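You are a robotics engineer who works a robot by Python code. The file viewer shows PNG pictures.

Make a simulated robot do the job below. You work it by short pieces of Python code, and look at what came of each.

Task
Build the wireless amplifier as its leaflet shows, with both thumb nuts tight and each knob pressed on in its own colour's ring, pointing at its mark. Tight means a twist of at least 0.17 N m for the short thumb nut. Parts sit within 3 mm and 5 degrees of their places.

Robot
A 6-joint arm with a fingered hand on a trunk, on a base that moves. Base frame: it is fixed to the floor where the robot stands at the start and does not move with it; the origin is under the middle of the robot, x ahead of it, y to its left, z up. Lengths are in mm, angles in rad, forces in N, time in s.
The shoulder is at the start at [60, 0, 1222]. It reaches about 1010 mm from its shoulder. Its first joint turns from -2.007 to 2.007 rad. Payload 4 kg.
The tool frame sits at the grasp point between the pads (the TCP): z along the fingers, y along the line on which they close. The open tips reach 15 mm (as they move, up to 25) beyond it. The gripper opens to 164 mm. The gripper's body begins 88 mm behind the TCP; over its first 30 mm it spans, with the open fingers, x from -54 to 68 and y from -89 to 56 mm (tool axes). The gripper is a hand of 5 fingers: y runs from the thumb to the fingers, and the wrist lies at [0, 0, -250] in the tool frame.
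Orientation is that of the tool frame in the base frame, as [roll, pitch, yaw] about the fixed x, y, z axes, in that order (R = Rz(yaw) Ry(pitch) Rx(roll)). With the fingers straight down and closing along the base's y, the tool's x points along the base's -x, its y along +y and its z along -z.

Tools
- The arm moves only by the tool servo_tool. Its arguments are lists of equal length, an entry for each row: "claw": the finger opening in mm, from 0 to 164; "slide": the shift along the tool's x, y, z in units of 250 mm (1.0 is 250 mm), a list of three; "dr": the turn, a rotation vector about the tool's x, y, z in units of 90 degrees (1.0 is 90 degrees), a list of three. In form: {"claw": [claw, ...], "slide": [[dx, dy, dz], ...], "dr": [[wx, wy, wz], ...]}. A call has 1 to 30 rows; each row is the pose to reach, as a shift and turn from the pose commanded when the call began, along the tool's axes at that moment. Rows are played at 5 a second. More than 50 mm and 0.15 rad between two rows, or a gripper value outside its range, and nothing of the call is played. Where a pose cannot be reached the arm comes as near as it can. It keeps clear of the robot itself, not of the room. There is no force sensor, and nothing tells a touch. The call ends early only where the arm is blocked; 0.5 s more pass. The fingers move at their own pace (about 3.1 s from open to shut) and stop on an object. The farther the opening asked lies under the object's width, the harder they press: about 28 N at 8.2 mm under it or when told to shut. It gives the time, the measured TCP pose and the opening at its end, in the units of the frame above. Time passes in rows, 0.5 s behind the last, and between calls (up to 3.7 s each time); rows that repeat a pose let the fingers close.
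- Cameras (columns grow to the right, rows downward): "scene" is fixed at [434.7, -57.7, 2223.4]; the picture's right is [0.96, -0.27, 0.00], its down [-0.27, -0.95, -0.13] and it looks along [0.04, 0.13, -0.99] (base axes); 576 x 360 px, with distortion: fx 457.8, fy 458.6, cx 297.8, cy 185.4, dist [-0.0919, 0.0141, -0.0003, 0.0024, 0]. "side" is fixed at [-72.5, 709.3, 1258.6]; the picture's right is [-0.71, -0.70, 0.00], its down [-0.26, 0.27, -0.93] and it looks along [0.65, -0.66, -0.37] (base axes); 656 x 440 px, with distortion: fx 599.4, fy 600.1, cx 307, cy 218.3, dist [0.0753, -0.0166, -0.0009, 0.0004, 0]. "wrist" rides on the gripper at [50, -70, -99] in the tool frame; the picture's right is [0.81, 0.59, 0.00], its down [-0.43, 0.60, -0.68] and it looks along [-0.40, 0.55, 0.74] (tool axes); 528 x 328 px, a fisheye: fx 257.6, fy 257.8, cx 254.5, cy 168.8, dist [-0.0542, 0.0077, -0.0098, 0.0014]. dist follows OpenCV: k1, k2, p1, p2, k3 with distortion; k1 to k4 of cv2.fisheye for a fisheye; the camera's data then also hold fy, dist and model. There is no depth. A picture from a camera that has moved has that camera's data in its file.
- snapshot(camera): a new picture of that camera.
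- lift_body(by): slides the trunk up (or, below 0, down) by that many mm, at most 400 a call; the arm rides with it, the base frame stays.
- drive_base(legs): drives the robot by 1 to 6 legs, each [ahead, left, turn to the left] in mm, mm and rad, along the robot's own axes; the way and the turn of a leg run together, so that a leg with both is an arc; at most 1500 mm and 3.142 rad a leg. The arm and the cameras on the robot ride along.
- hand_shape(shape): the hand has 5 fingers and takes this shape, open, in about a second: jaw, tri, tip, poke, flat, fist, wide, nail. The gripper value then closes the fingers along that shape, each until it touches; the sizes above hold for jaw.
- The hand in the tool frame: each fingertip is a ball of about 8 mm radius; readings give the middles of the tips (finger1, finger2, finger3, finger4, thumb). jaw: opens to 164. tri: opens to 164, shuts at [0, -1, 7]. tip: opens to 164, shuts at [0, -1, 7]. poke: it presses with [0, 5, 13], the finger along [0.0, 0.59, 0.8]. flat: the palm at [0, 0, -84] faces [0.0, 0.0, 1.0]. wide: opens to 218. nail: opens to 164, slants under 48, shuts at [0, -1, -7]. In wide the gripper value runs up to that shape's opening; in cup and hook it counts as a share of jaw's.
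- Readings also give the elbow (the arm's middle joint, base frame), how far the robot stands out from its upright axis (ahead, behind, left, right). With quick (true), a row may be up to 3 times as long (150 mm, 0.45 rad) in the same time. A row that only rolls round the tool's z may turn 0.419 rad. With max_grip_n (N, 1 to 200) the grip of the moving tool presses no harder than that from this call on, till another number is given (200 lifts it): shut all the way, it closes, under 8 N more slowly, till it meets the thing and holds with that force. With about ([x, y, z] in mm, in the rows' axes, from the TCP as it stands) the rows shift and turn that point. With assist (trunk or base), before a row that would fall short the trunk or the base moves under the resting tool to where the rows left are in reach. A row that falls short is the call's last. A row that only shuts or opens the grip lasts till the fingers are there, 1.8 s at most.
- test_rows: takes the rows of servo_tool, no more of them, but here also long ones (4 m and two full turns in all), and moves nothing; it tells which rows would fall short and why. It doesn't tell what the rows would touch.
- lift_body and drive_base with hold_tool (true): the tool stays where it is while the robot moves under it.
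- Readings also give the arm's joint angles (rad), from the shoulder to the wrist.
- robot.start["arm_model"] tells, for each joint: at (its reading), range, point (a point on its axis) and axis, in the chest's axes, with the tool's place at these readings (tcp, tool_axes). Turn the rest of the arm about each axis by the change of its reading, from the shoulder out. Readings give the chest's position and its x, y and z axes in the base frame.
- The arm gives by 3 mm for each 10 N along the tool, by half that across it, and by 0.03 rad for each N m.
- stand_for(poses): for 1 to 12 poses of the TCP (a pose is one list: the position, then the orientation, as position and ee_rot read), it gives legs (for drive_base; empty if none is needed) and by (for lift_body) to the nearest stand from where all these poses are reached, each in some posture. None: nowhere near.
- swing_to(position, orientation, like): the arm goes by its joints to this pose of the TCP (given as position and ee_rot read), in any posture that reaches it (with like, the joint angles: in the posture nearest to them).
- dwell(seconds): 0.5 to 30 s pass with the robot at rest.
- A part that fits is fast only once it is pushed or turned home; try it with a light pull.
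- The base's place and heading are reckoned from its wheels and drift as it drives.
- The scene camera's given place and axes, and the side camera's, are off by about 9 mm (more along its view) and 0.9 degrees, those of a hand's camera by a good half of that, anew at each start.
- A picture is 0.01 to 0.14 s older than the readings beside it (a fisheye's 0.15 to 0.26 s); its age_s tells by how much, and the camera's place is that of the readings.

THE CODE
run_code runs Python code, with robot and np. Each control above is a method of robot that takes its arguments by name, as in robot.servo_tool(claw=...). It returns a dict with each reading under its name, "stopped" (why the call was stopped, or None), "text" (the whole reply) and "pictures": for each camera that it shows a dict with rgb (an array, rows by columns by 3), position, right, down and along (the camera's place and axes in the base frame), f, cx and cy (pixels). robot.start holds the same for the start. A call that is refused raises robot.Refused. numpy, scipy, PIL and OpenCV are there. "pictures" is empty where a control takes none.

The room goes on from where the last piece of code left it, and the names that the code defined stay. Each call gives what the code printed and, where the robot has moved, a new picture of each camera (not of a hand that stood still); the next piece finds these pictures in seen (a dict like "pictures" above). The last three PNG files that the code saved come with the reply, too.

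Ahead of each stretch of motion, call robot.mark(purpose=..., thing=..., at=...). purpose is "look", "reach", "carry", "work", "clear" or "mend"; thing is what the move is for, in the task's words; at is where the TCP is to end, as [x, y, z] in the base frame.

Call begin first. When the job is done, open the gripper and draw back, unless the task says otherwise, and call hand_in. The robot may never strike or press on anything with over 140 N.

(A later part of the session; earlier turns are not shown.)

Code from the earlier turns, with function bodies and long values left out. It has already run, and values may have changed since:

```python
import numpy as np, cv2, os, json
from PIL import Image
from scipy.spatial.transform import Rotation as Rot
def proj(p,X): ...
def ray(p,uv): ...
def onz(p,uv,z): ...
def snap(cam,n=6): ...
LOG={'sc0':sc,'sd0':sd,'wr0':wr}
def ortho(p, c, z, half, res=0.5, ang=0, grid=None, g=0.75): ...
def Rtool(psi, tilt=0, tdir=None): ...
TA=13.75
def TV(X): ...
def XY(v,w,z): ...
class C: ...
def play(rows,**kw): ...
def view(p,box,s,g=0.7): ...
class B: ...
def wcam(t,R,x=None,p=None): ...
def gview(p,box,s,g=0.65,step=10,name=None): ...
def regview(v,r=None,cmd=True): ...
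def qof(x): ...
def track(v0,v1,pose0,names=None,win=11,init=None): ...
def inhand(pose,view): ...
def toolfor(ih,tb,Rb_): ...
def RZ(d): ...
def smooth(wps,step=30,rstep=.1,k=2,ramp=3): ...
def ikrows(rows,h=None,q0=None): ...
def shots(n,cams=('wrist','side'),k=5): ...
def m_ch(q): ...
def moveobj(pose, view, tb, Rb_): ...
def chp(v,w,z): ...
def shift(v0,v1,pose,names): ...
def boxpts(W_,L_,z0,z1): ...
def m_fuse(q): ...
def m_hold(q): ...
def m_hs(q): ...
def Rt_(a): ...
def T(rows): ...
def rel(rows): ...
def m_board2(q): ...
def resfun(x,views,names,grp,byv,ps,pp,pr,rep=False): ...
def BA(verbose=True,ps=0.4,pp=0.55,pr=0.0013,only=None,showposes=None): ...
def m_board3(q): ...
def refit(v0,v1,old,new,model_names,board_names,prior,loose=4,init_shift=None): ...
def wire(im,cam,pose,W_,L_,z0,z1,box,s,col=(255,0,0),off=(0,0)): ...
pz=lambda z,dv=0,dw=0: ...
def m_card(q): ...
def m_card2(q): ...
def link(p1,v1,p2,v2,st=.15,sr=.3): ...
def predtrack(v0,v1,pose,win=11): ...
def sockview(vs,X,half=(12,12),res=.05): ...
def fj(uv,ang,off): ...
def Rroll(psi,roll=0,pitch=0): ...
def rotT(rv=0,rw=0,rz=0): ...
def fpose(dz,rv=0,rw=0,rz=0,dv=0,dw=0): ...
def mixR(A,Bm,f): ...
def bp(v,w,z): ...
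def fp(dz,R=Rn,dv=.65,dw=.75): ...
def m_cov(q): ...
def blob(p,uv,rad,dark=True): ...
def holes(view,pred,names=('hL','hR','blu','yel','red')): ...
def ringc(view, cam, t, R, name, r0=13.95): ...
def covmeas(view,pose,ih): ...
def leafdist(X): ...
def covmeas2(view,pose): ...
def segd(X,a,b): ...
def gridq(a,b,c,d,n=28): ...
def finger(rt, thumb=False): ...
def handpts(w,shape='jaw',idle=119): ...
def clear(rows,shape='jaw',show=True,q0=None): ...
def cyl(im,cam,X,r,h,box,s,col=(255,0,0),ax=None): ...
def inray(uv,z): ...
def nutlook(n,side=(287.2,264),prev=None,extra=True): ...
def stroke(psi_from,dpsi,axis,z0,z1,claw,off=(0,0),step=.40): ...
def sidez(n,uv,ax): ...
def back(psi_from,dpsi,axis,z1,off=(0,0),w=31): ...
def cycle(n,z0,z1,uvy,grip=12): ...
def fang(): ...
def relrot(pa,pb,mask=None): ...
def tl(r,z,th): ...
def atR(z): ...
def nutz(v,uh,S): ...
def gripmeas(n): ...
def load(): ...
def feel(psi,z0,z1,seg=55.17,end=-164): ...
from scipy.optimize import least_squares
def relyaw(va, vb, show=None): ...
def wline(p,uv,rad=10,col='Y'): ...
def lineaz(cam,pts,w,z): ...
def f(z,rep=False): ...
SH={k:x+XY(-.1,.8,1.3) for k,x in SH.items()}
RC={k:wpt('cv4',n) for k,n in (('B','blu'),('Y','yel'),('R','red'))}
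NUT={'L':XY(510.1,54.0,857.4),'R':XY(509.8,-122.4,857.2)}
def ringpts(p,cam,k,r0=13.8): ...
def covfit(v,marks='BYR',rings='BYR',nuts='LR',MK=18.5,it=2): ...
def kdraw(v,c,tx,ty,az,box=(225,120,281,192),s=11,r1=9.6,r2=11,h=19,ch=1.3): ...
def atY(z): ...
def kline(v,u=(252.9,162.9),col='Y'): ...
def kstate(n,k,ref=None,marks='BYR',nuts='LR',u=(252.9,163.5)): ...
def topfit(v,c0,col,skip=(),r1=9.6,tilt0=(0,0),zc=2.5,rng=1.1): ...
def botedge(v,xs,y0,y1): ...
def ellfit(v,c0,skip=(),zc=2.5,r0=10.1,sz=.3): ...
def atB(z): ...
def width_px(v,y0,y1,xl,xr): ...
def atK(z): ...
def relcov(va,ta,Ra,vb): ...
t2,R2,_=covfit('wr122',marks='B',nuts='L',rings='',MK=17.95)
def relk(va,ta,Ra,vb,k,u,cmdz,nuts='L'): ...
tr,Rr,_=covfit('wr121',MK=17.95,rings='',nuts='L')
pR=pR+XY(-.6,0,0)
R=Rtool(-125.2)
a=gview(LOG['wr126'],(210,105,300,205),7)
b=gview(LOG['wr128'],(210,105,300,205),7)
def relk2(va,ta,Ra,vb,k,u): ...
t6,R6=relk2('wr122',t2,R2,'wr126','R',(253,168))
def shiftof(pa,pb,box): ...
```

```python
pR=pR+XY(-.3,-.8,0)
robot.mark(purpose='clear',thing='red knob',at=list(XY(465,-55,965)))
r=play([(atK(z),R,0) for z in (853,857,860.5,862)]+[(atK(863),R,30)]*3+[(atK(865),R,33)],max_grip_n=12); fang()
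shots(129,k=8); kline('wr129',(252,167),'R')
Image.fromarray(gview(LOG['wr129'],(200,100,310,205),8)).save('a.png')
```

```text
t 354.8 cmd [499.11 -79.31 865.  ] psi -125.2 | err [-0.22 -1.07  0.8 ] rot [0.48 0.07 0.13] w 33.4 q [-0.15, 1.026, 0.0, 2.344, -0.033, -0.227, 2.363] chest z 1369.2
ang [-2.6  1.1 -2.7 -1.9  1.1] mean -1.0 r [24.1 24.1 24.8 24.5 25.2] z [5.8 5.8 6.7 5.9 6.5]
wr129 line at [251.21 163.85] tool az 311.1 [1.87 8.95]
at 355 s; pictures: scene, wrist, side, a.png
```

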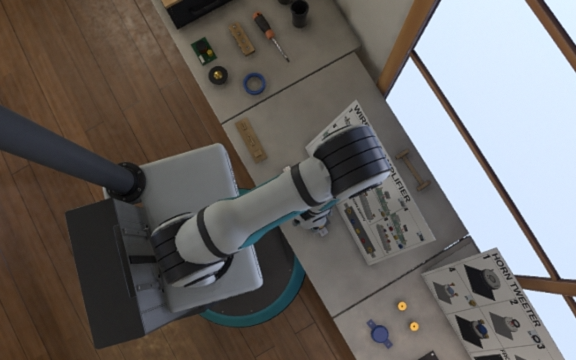

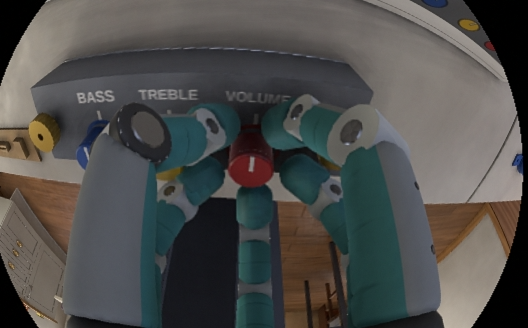

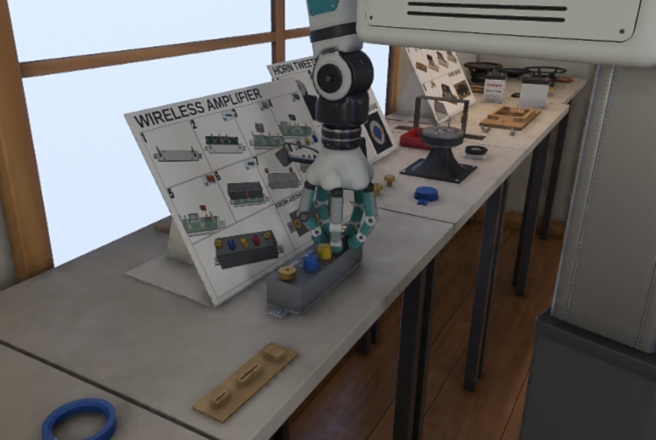

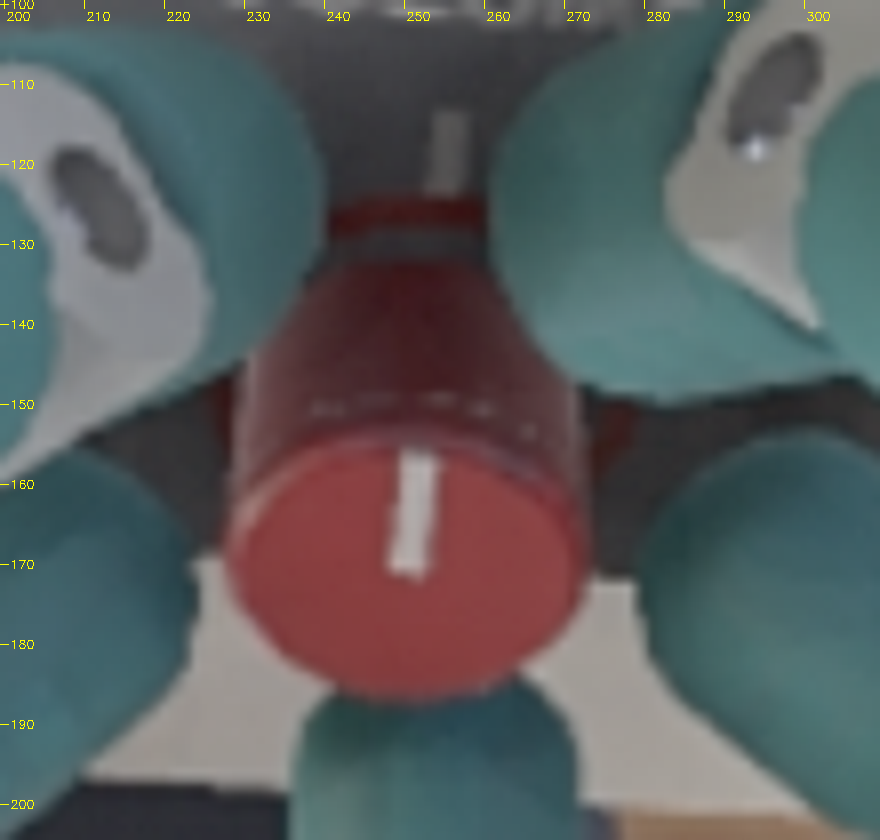

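```python
robot.mark(purpose='clear',thing='red knob',at=list(XY(478,-45,965)))
Rf=Rtool(-128)
rows=[(atK(871),R,33),(atK(884),R,36),(XY(497,-76,903),R,48),(XY(491,-66,926),Rtool(-126),62),(XY(484,-55,948),Rtool(-127),78),(XY(479,-47,961),Rf,94),(XY(478,-45,965),Rf,110)]
r=play(rows)
```

```text
t 356.7 cmd [478. -45. 965.] psi -128.0 | err [ 5.06 -2.48 -2.5 ] rot [ 0.27  0.4  -0.16] w 72.6 q [-0.274, 0.682, 0.0, 2.56, -0.065, -0.098, 2.573] chest z 1369.3
STOP None t: 356.7
position: [480.5, 68.7, 962.5]
ee_rot: [3.139, 0.008, -0.666]
width: 72.6
shape: jaw
fingertips: [[42.2, -13.1, 7.6], [26.1, 35.5, 6.5], [-26.2, 35.9, 5.8], [-42.3, -14.5, 7.2], [0.1, -45.4, 7.6]]
joint angles: [-0.274, 0.682, 0.0, 2.56, -0.065, -0.098, 2.573]
elbow: [485.8, 64.9, 1619.7]
out of reach, approached as far as the arm can: row 7 (row 7: joint 3 at its end (1 is at the shoulder); short by 6.0 mm and 0.0 rad)
joints allow a turn about the tool's z of: [0.524, -5.585]
trunk travel left (down, up): [-898.0, 92.0]
robot x, y, heading: [177.4, -3.3, -0.007]
stands out: [415.0, 327.0, 308.0, 308.0]
chest position: [180.3, 0.5, 1369.3]
chest axes: [[1.0, -0.0027, -0.0012], [0.0027, 1.0, -0.0012], [0.0012, 0.0012, 1.0]]
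Traceback (most recent call last):
  File "code234", line 4, in <module>
    r=play(rows)
  File "code10", line 37, in play
    print('STOP',r['stopped'],r['text']); raise RuntimeError('stopped')
                                          ^^^^^^^^^^^^^^^^^^^^^^^^^^^^^
RuntimeError: stopped
at 357 s; pictures: scene, wrist, side
```

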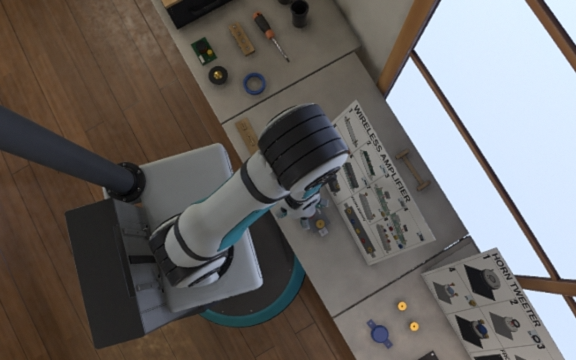

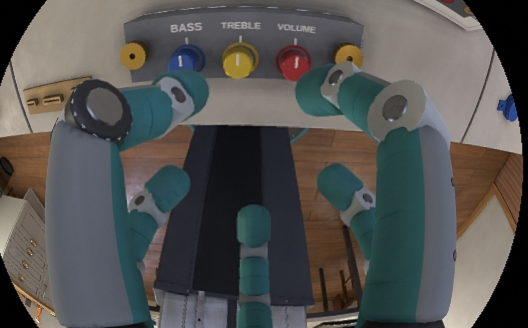

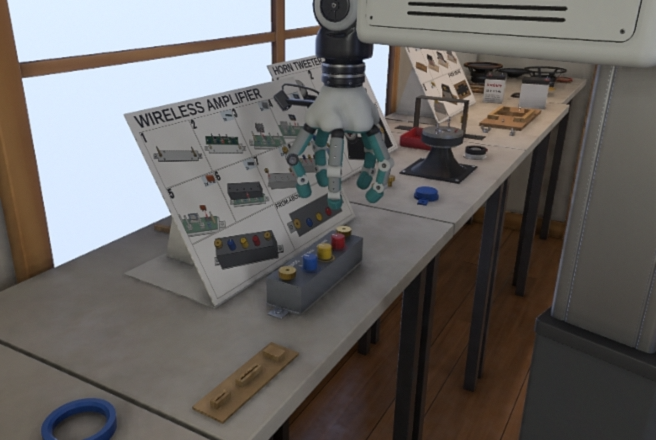

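```python
shots(130,cams=('wrist','side','scene'),k=24); v='wr130'
t,R_,cam=covfit(v,MK=17.95,rings='')
for k in 'BYR':
    u0=proj(cam,(SH[k]+XY(5.1,0,3.7))[None])[0]; ul,pts,w=wline(LOG[v],u0,6,k); c,az,L=lineaz(cam,pts,w,863.5); print(k,'pointer mid - ring centre',(c-TV(RC[k])[0][:2]).round(1),'az %.1f'%((az+90)%180-90),L.round(1))
q=dict(cam); q['rgb']=LOG[v]['rgb']
Image.fromarray(np.vstack([ortho(q,XY(505,-35.3,0),863.5,(115,40),.16,TA,g=.7),ortho(q,XY(505,-35.3,0),843.65,(115,40),.16,TA,g=.7)])).save('a.png')
gview(LOG['sd130'],(255,205,375,325),9,name='b.png')
Image.fromarray(np.hstack([cv2.resize(robot.start['pictures'][c]['rgb'],(820,520)) if i==0 else cv2.resize(LOG['sd130']['rgb'],(820,520)) for c in ('side',) for i in (0,1)])).save('c.png')
```

```text
pts [ 0.01 -0.08 -0.17  0.05 -0.44  0.21  0.22  0.04  1.82 -0.3 ] rings []
wr130 tcp [481.03 -47.12 962.47] -cmd [ 3.03 -2.12 -2.53] psi -128.00 tilt [ -0.38   0.27 -57.3 ] sd [0.46 0.45 0.73 0.2  0.19 0.15]
B pointer mid - ring centre [ 6.  -4.1] az 41.2 [2.1 8.7]
Y pointer mid - ring centre [6. 1.] az -0.1 [2.  8.7]
R pointer mid - ring centre [6.  0.4] az 0.6 [2.  8.6]
at 357 s; pictures: a.png, b.png, c.png
```

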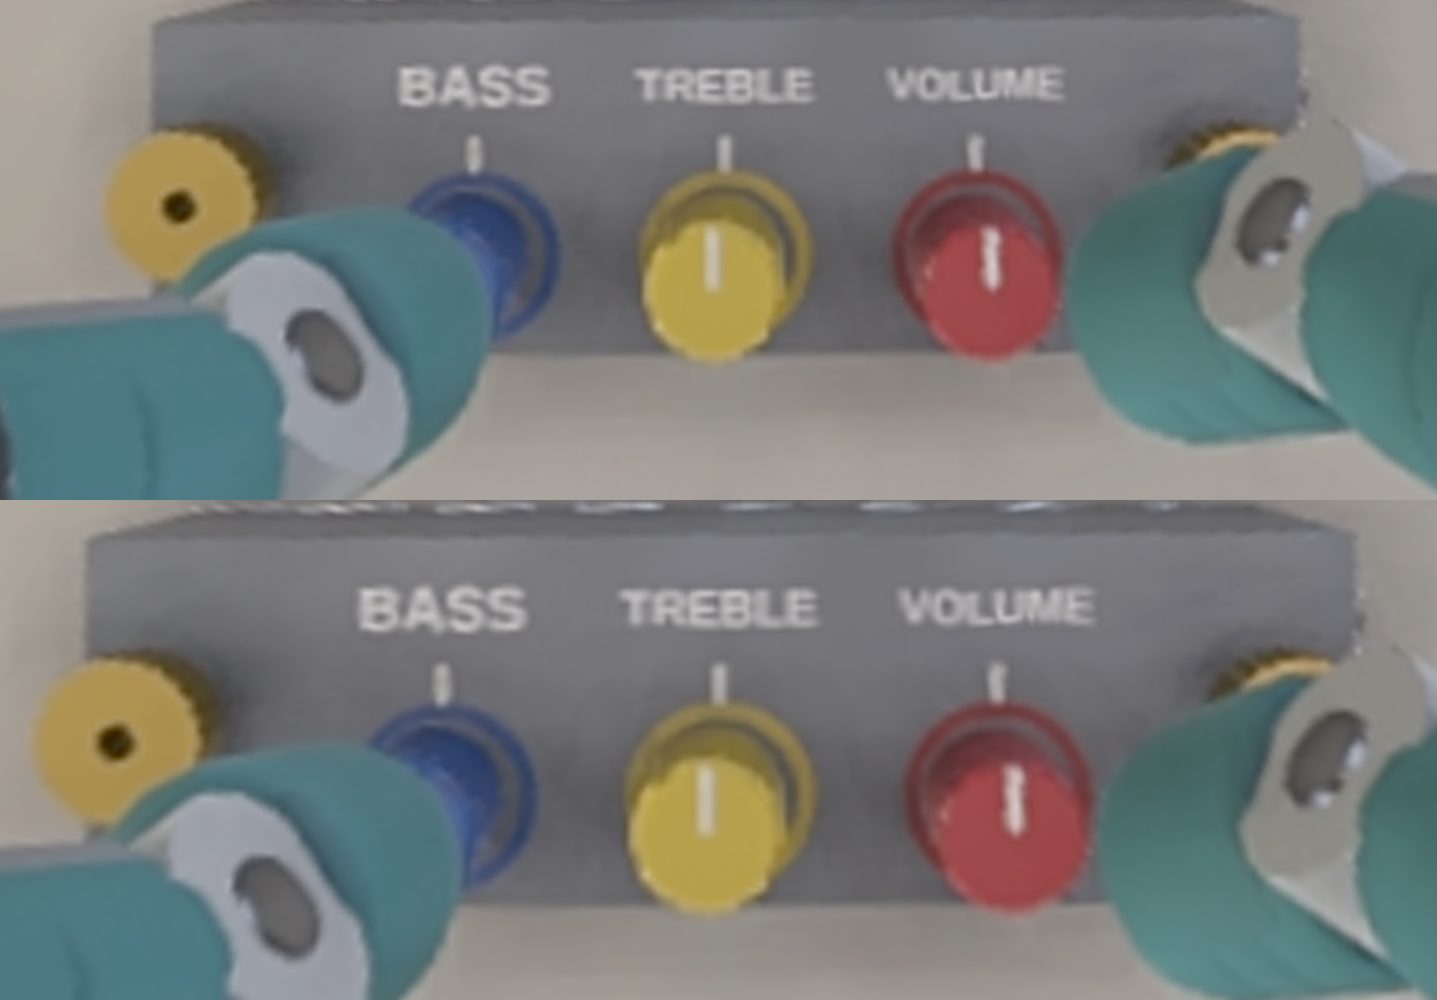

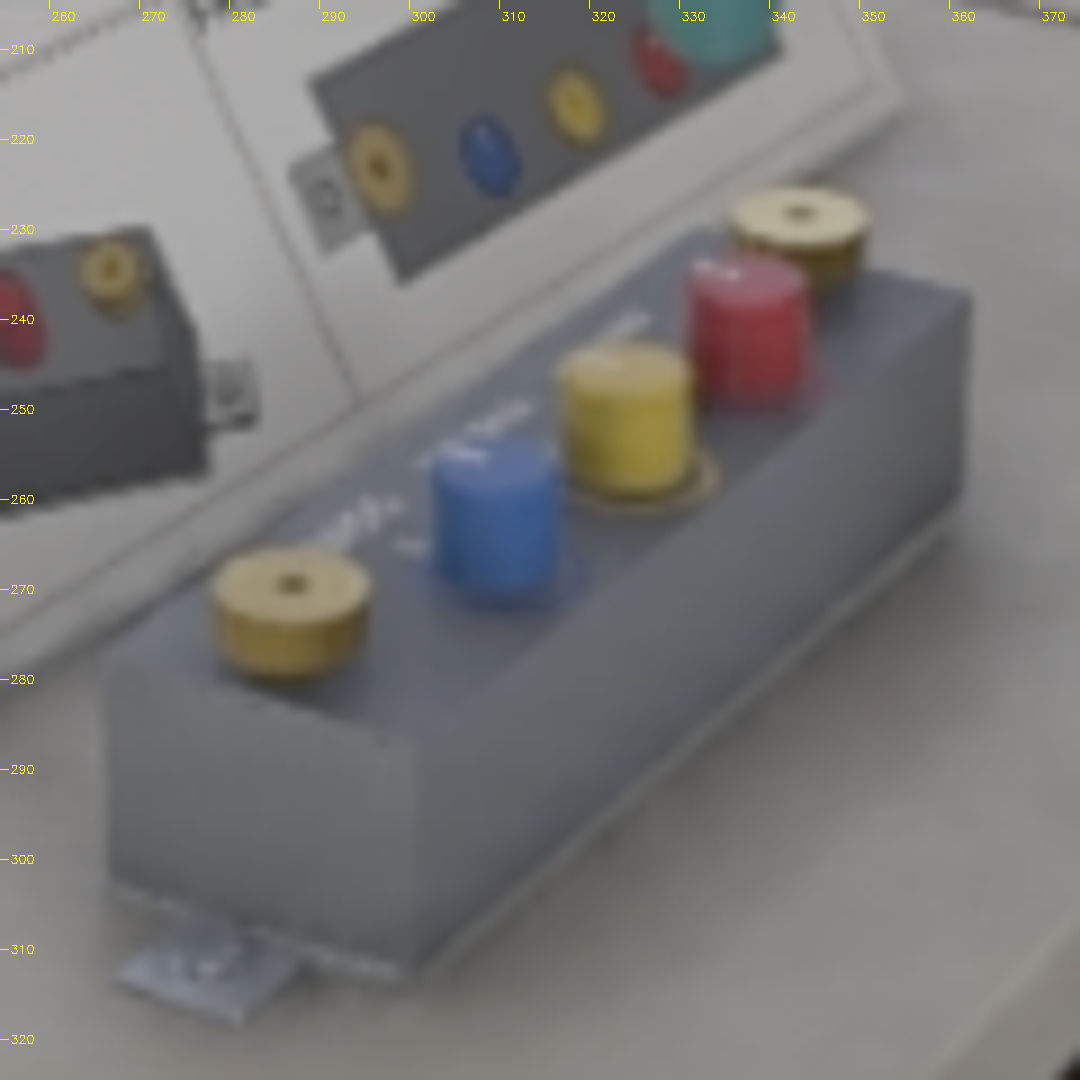

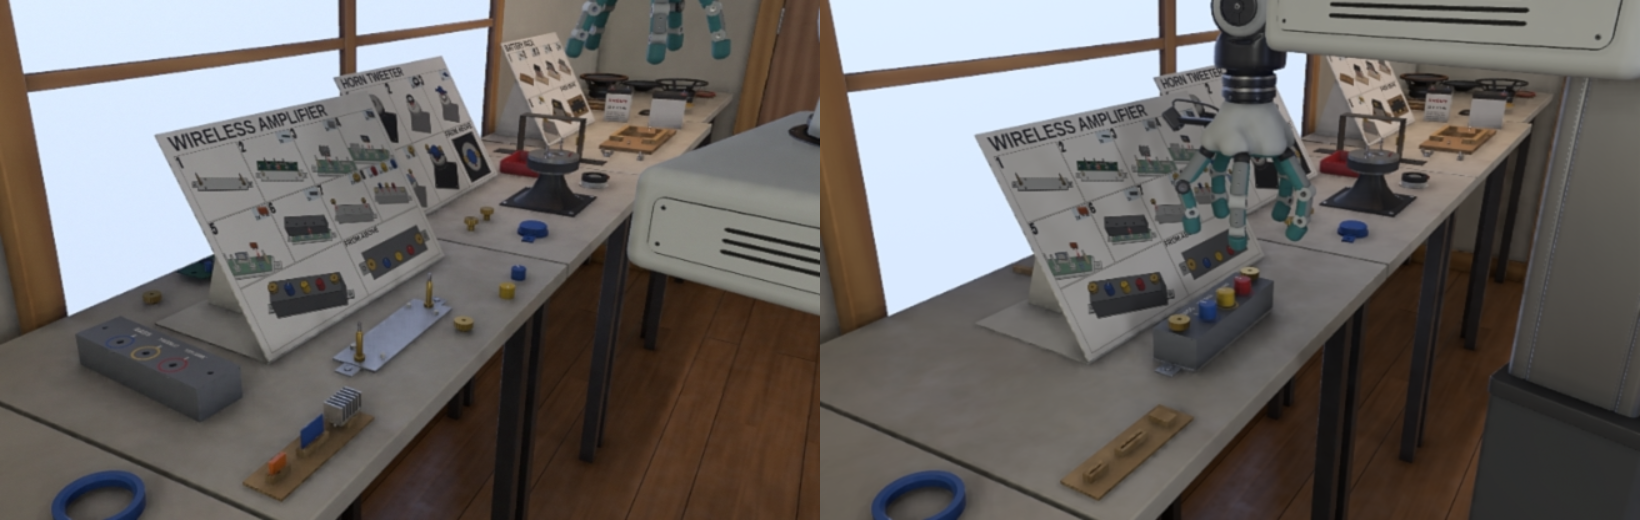

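```python
t8,R8=relk2('wr126',t6,R6,'wr128','R',(253,167)); c8=wcam(t8,R8)
ul,pts,w=wline(LOG['wr128'],(86.5,158),9,'B'); c,az,L=lineaz(c8,pts,w,863.4); print('blue',(c-TV(RC['B'])[0][:2]).round(1),(az+90)%180-90,L)
box=(270,215,360,290); s=13; im=view(LOG['sd130'],box,s,.7); cs=B.cam['sd']
for k in 'BYR': cyl(im,cs,np.r_[SH[k][:2],863.4],10.6,18.3,box,s,(0,255,0))
for k in 'LR': cyl(im,cs,NUT[k],12.35,0,box,s,(255,0,0))
Image.fromarray(im).save('a.png')
print('right nut'); sidez(131,(343.4,228.3),NUT['R']); print('left nut'); sidez(132,(287,269.5),NUT['L'])
print(robot.snapshot(camera='scene')['text'][:330])
Image.fromarray(np.hstack([cv2.resize(robot.start['pictures']['scene']['rgb'],(864,540)),cv2.resize(LOG['sc130']['rgb'],(864,540))])).save('b.png')
```

```text
wr128 n 44 tcp [499.33 -78.75 862.03] rot [ 0.53 -0.34 -0.51] knob top 863.04 w -77.9 extra res [-0.05 -0.04  1.42  1.24 -0.02 -0.03  0.03 -0.06]
blue [5.8 1.8] 1.128492062592528 [1.94 8.9 ]
right nut
side hole [343.45 228.25] z 858.24
left nut
side hole [287.15 269.45] z 858.04
taken
at 357 s; pictures: a.png, b.png
```

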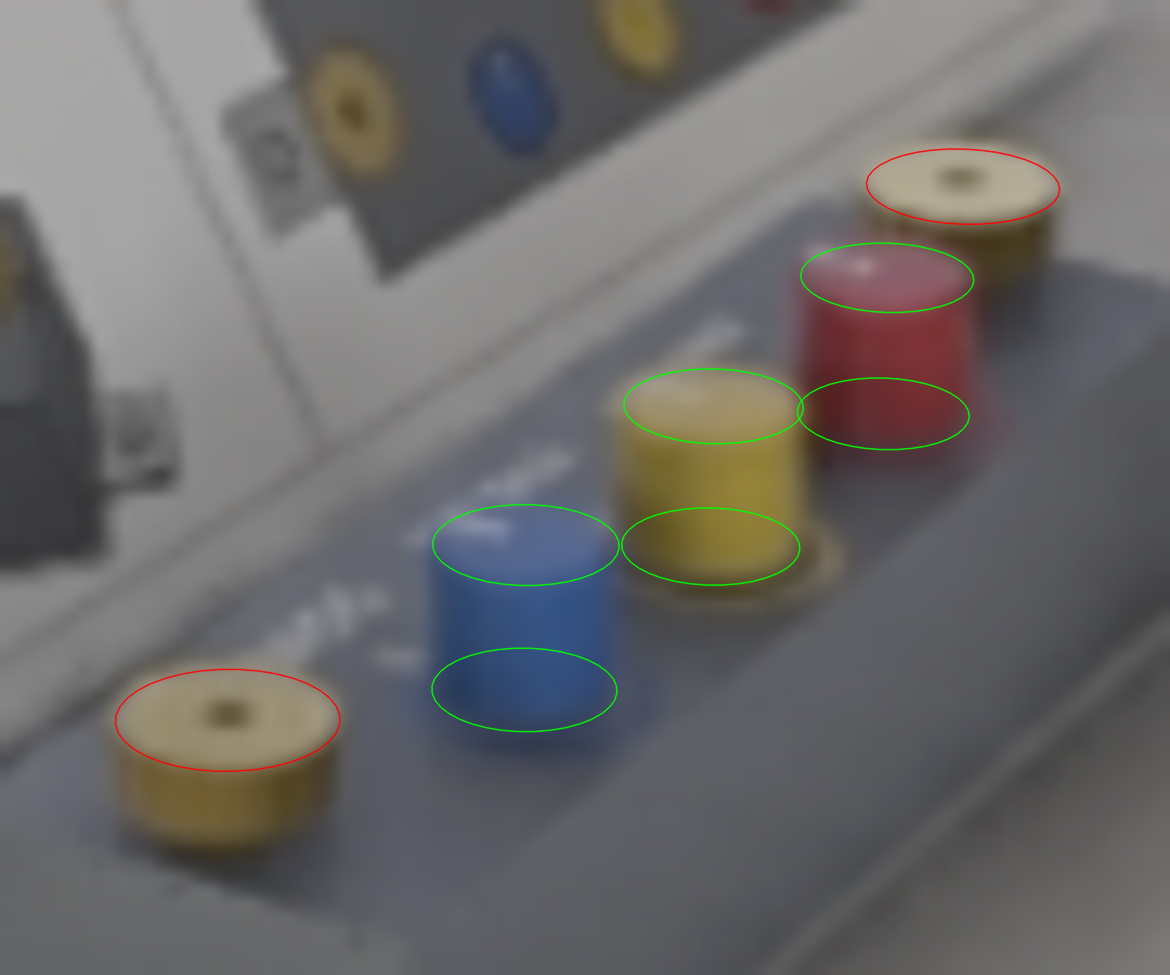

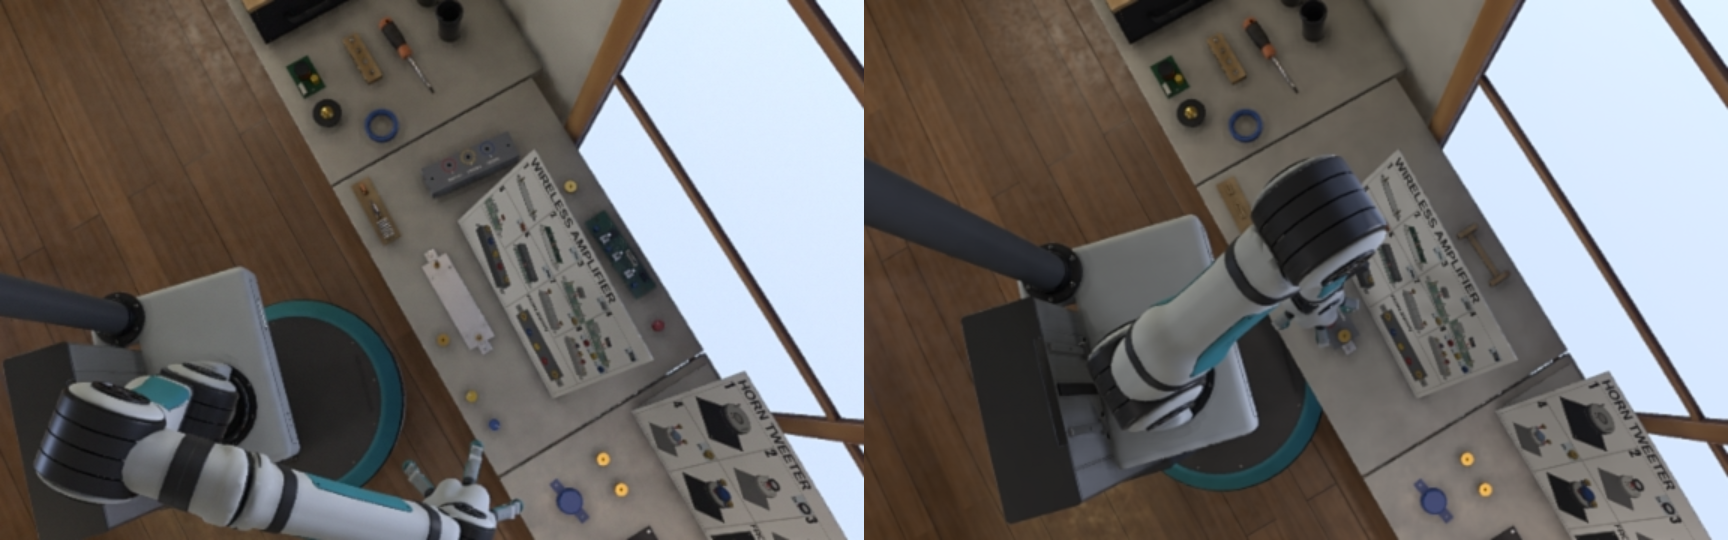

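Request:
hand_in()

```text
Handed in.
```

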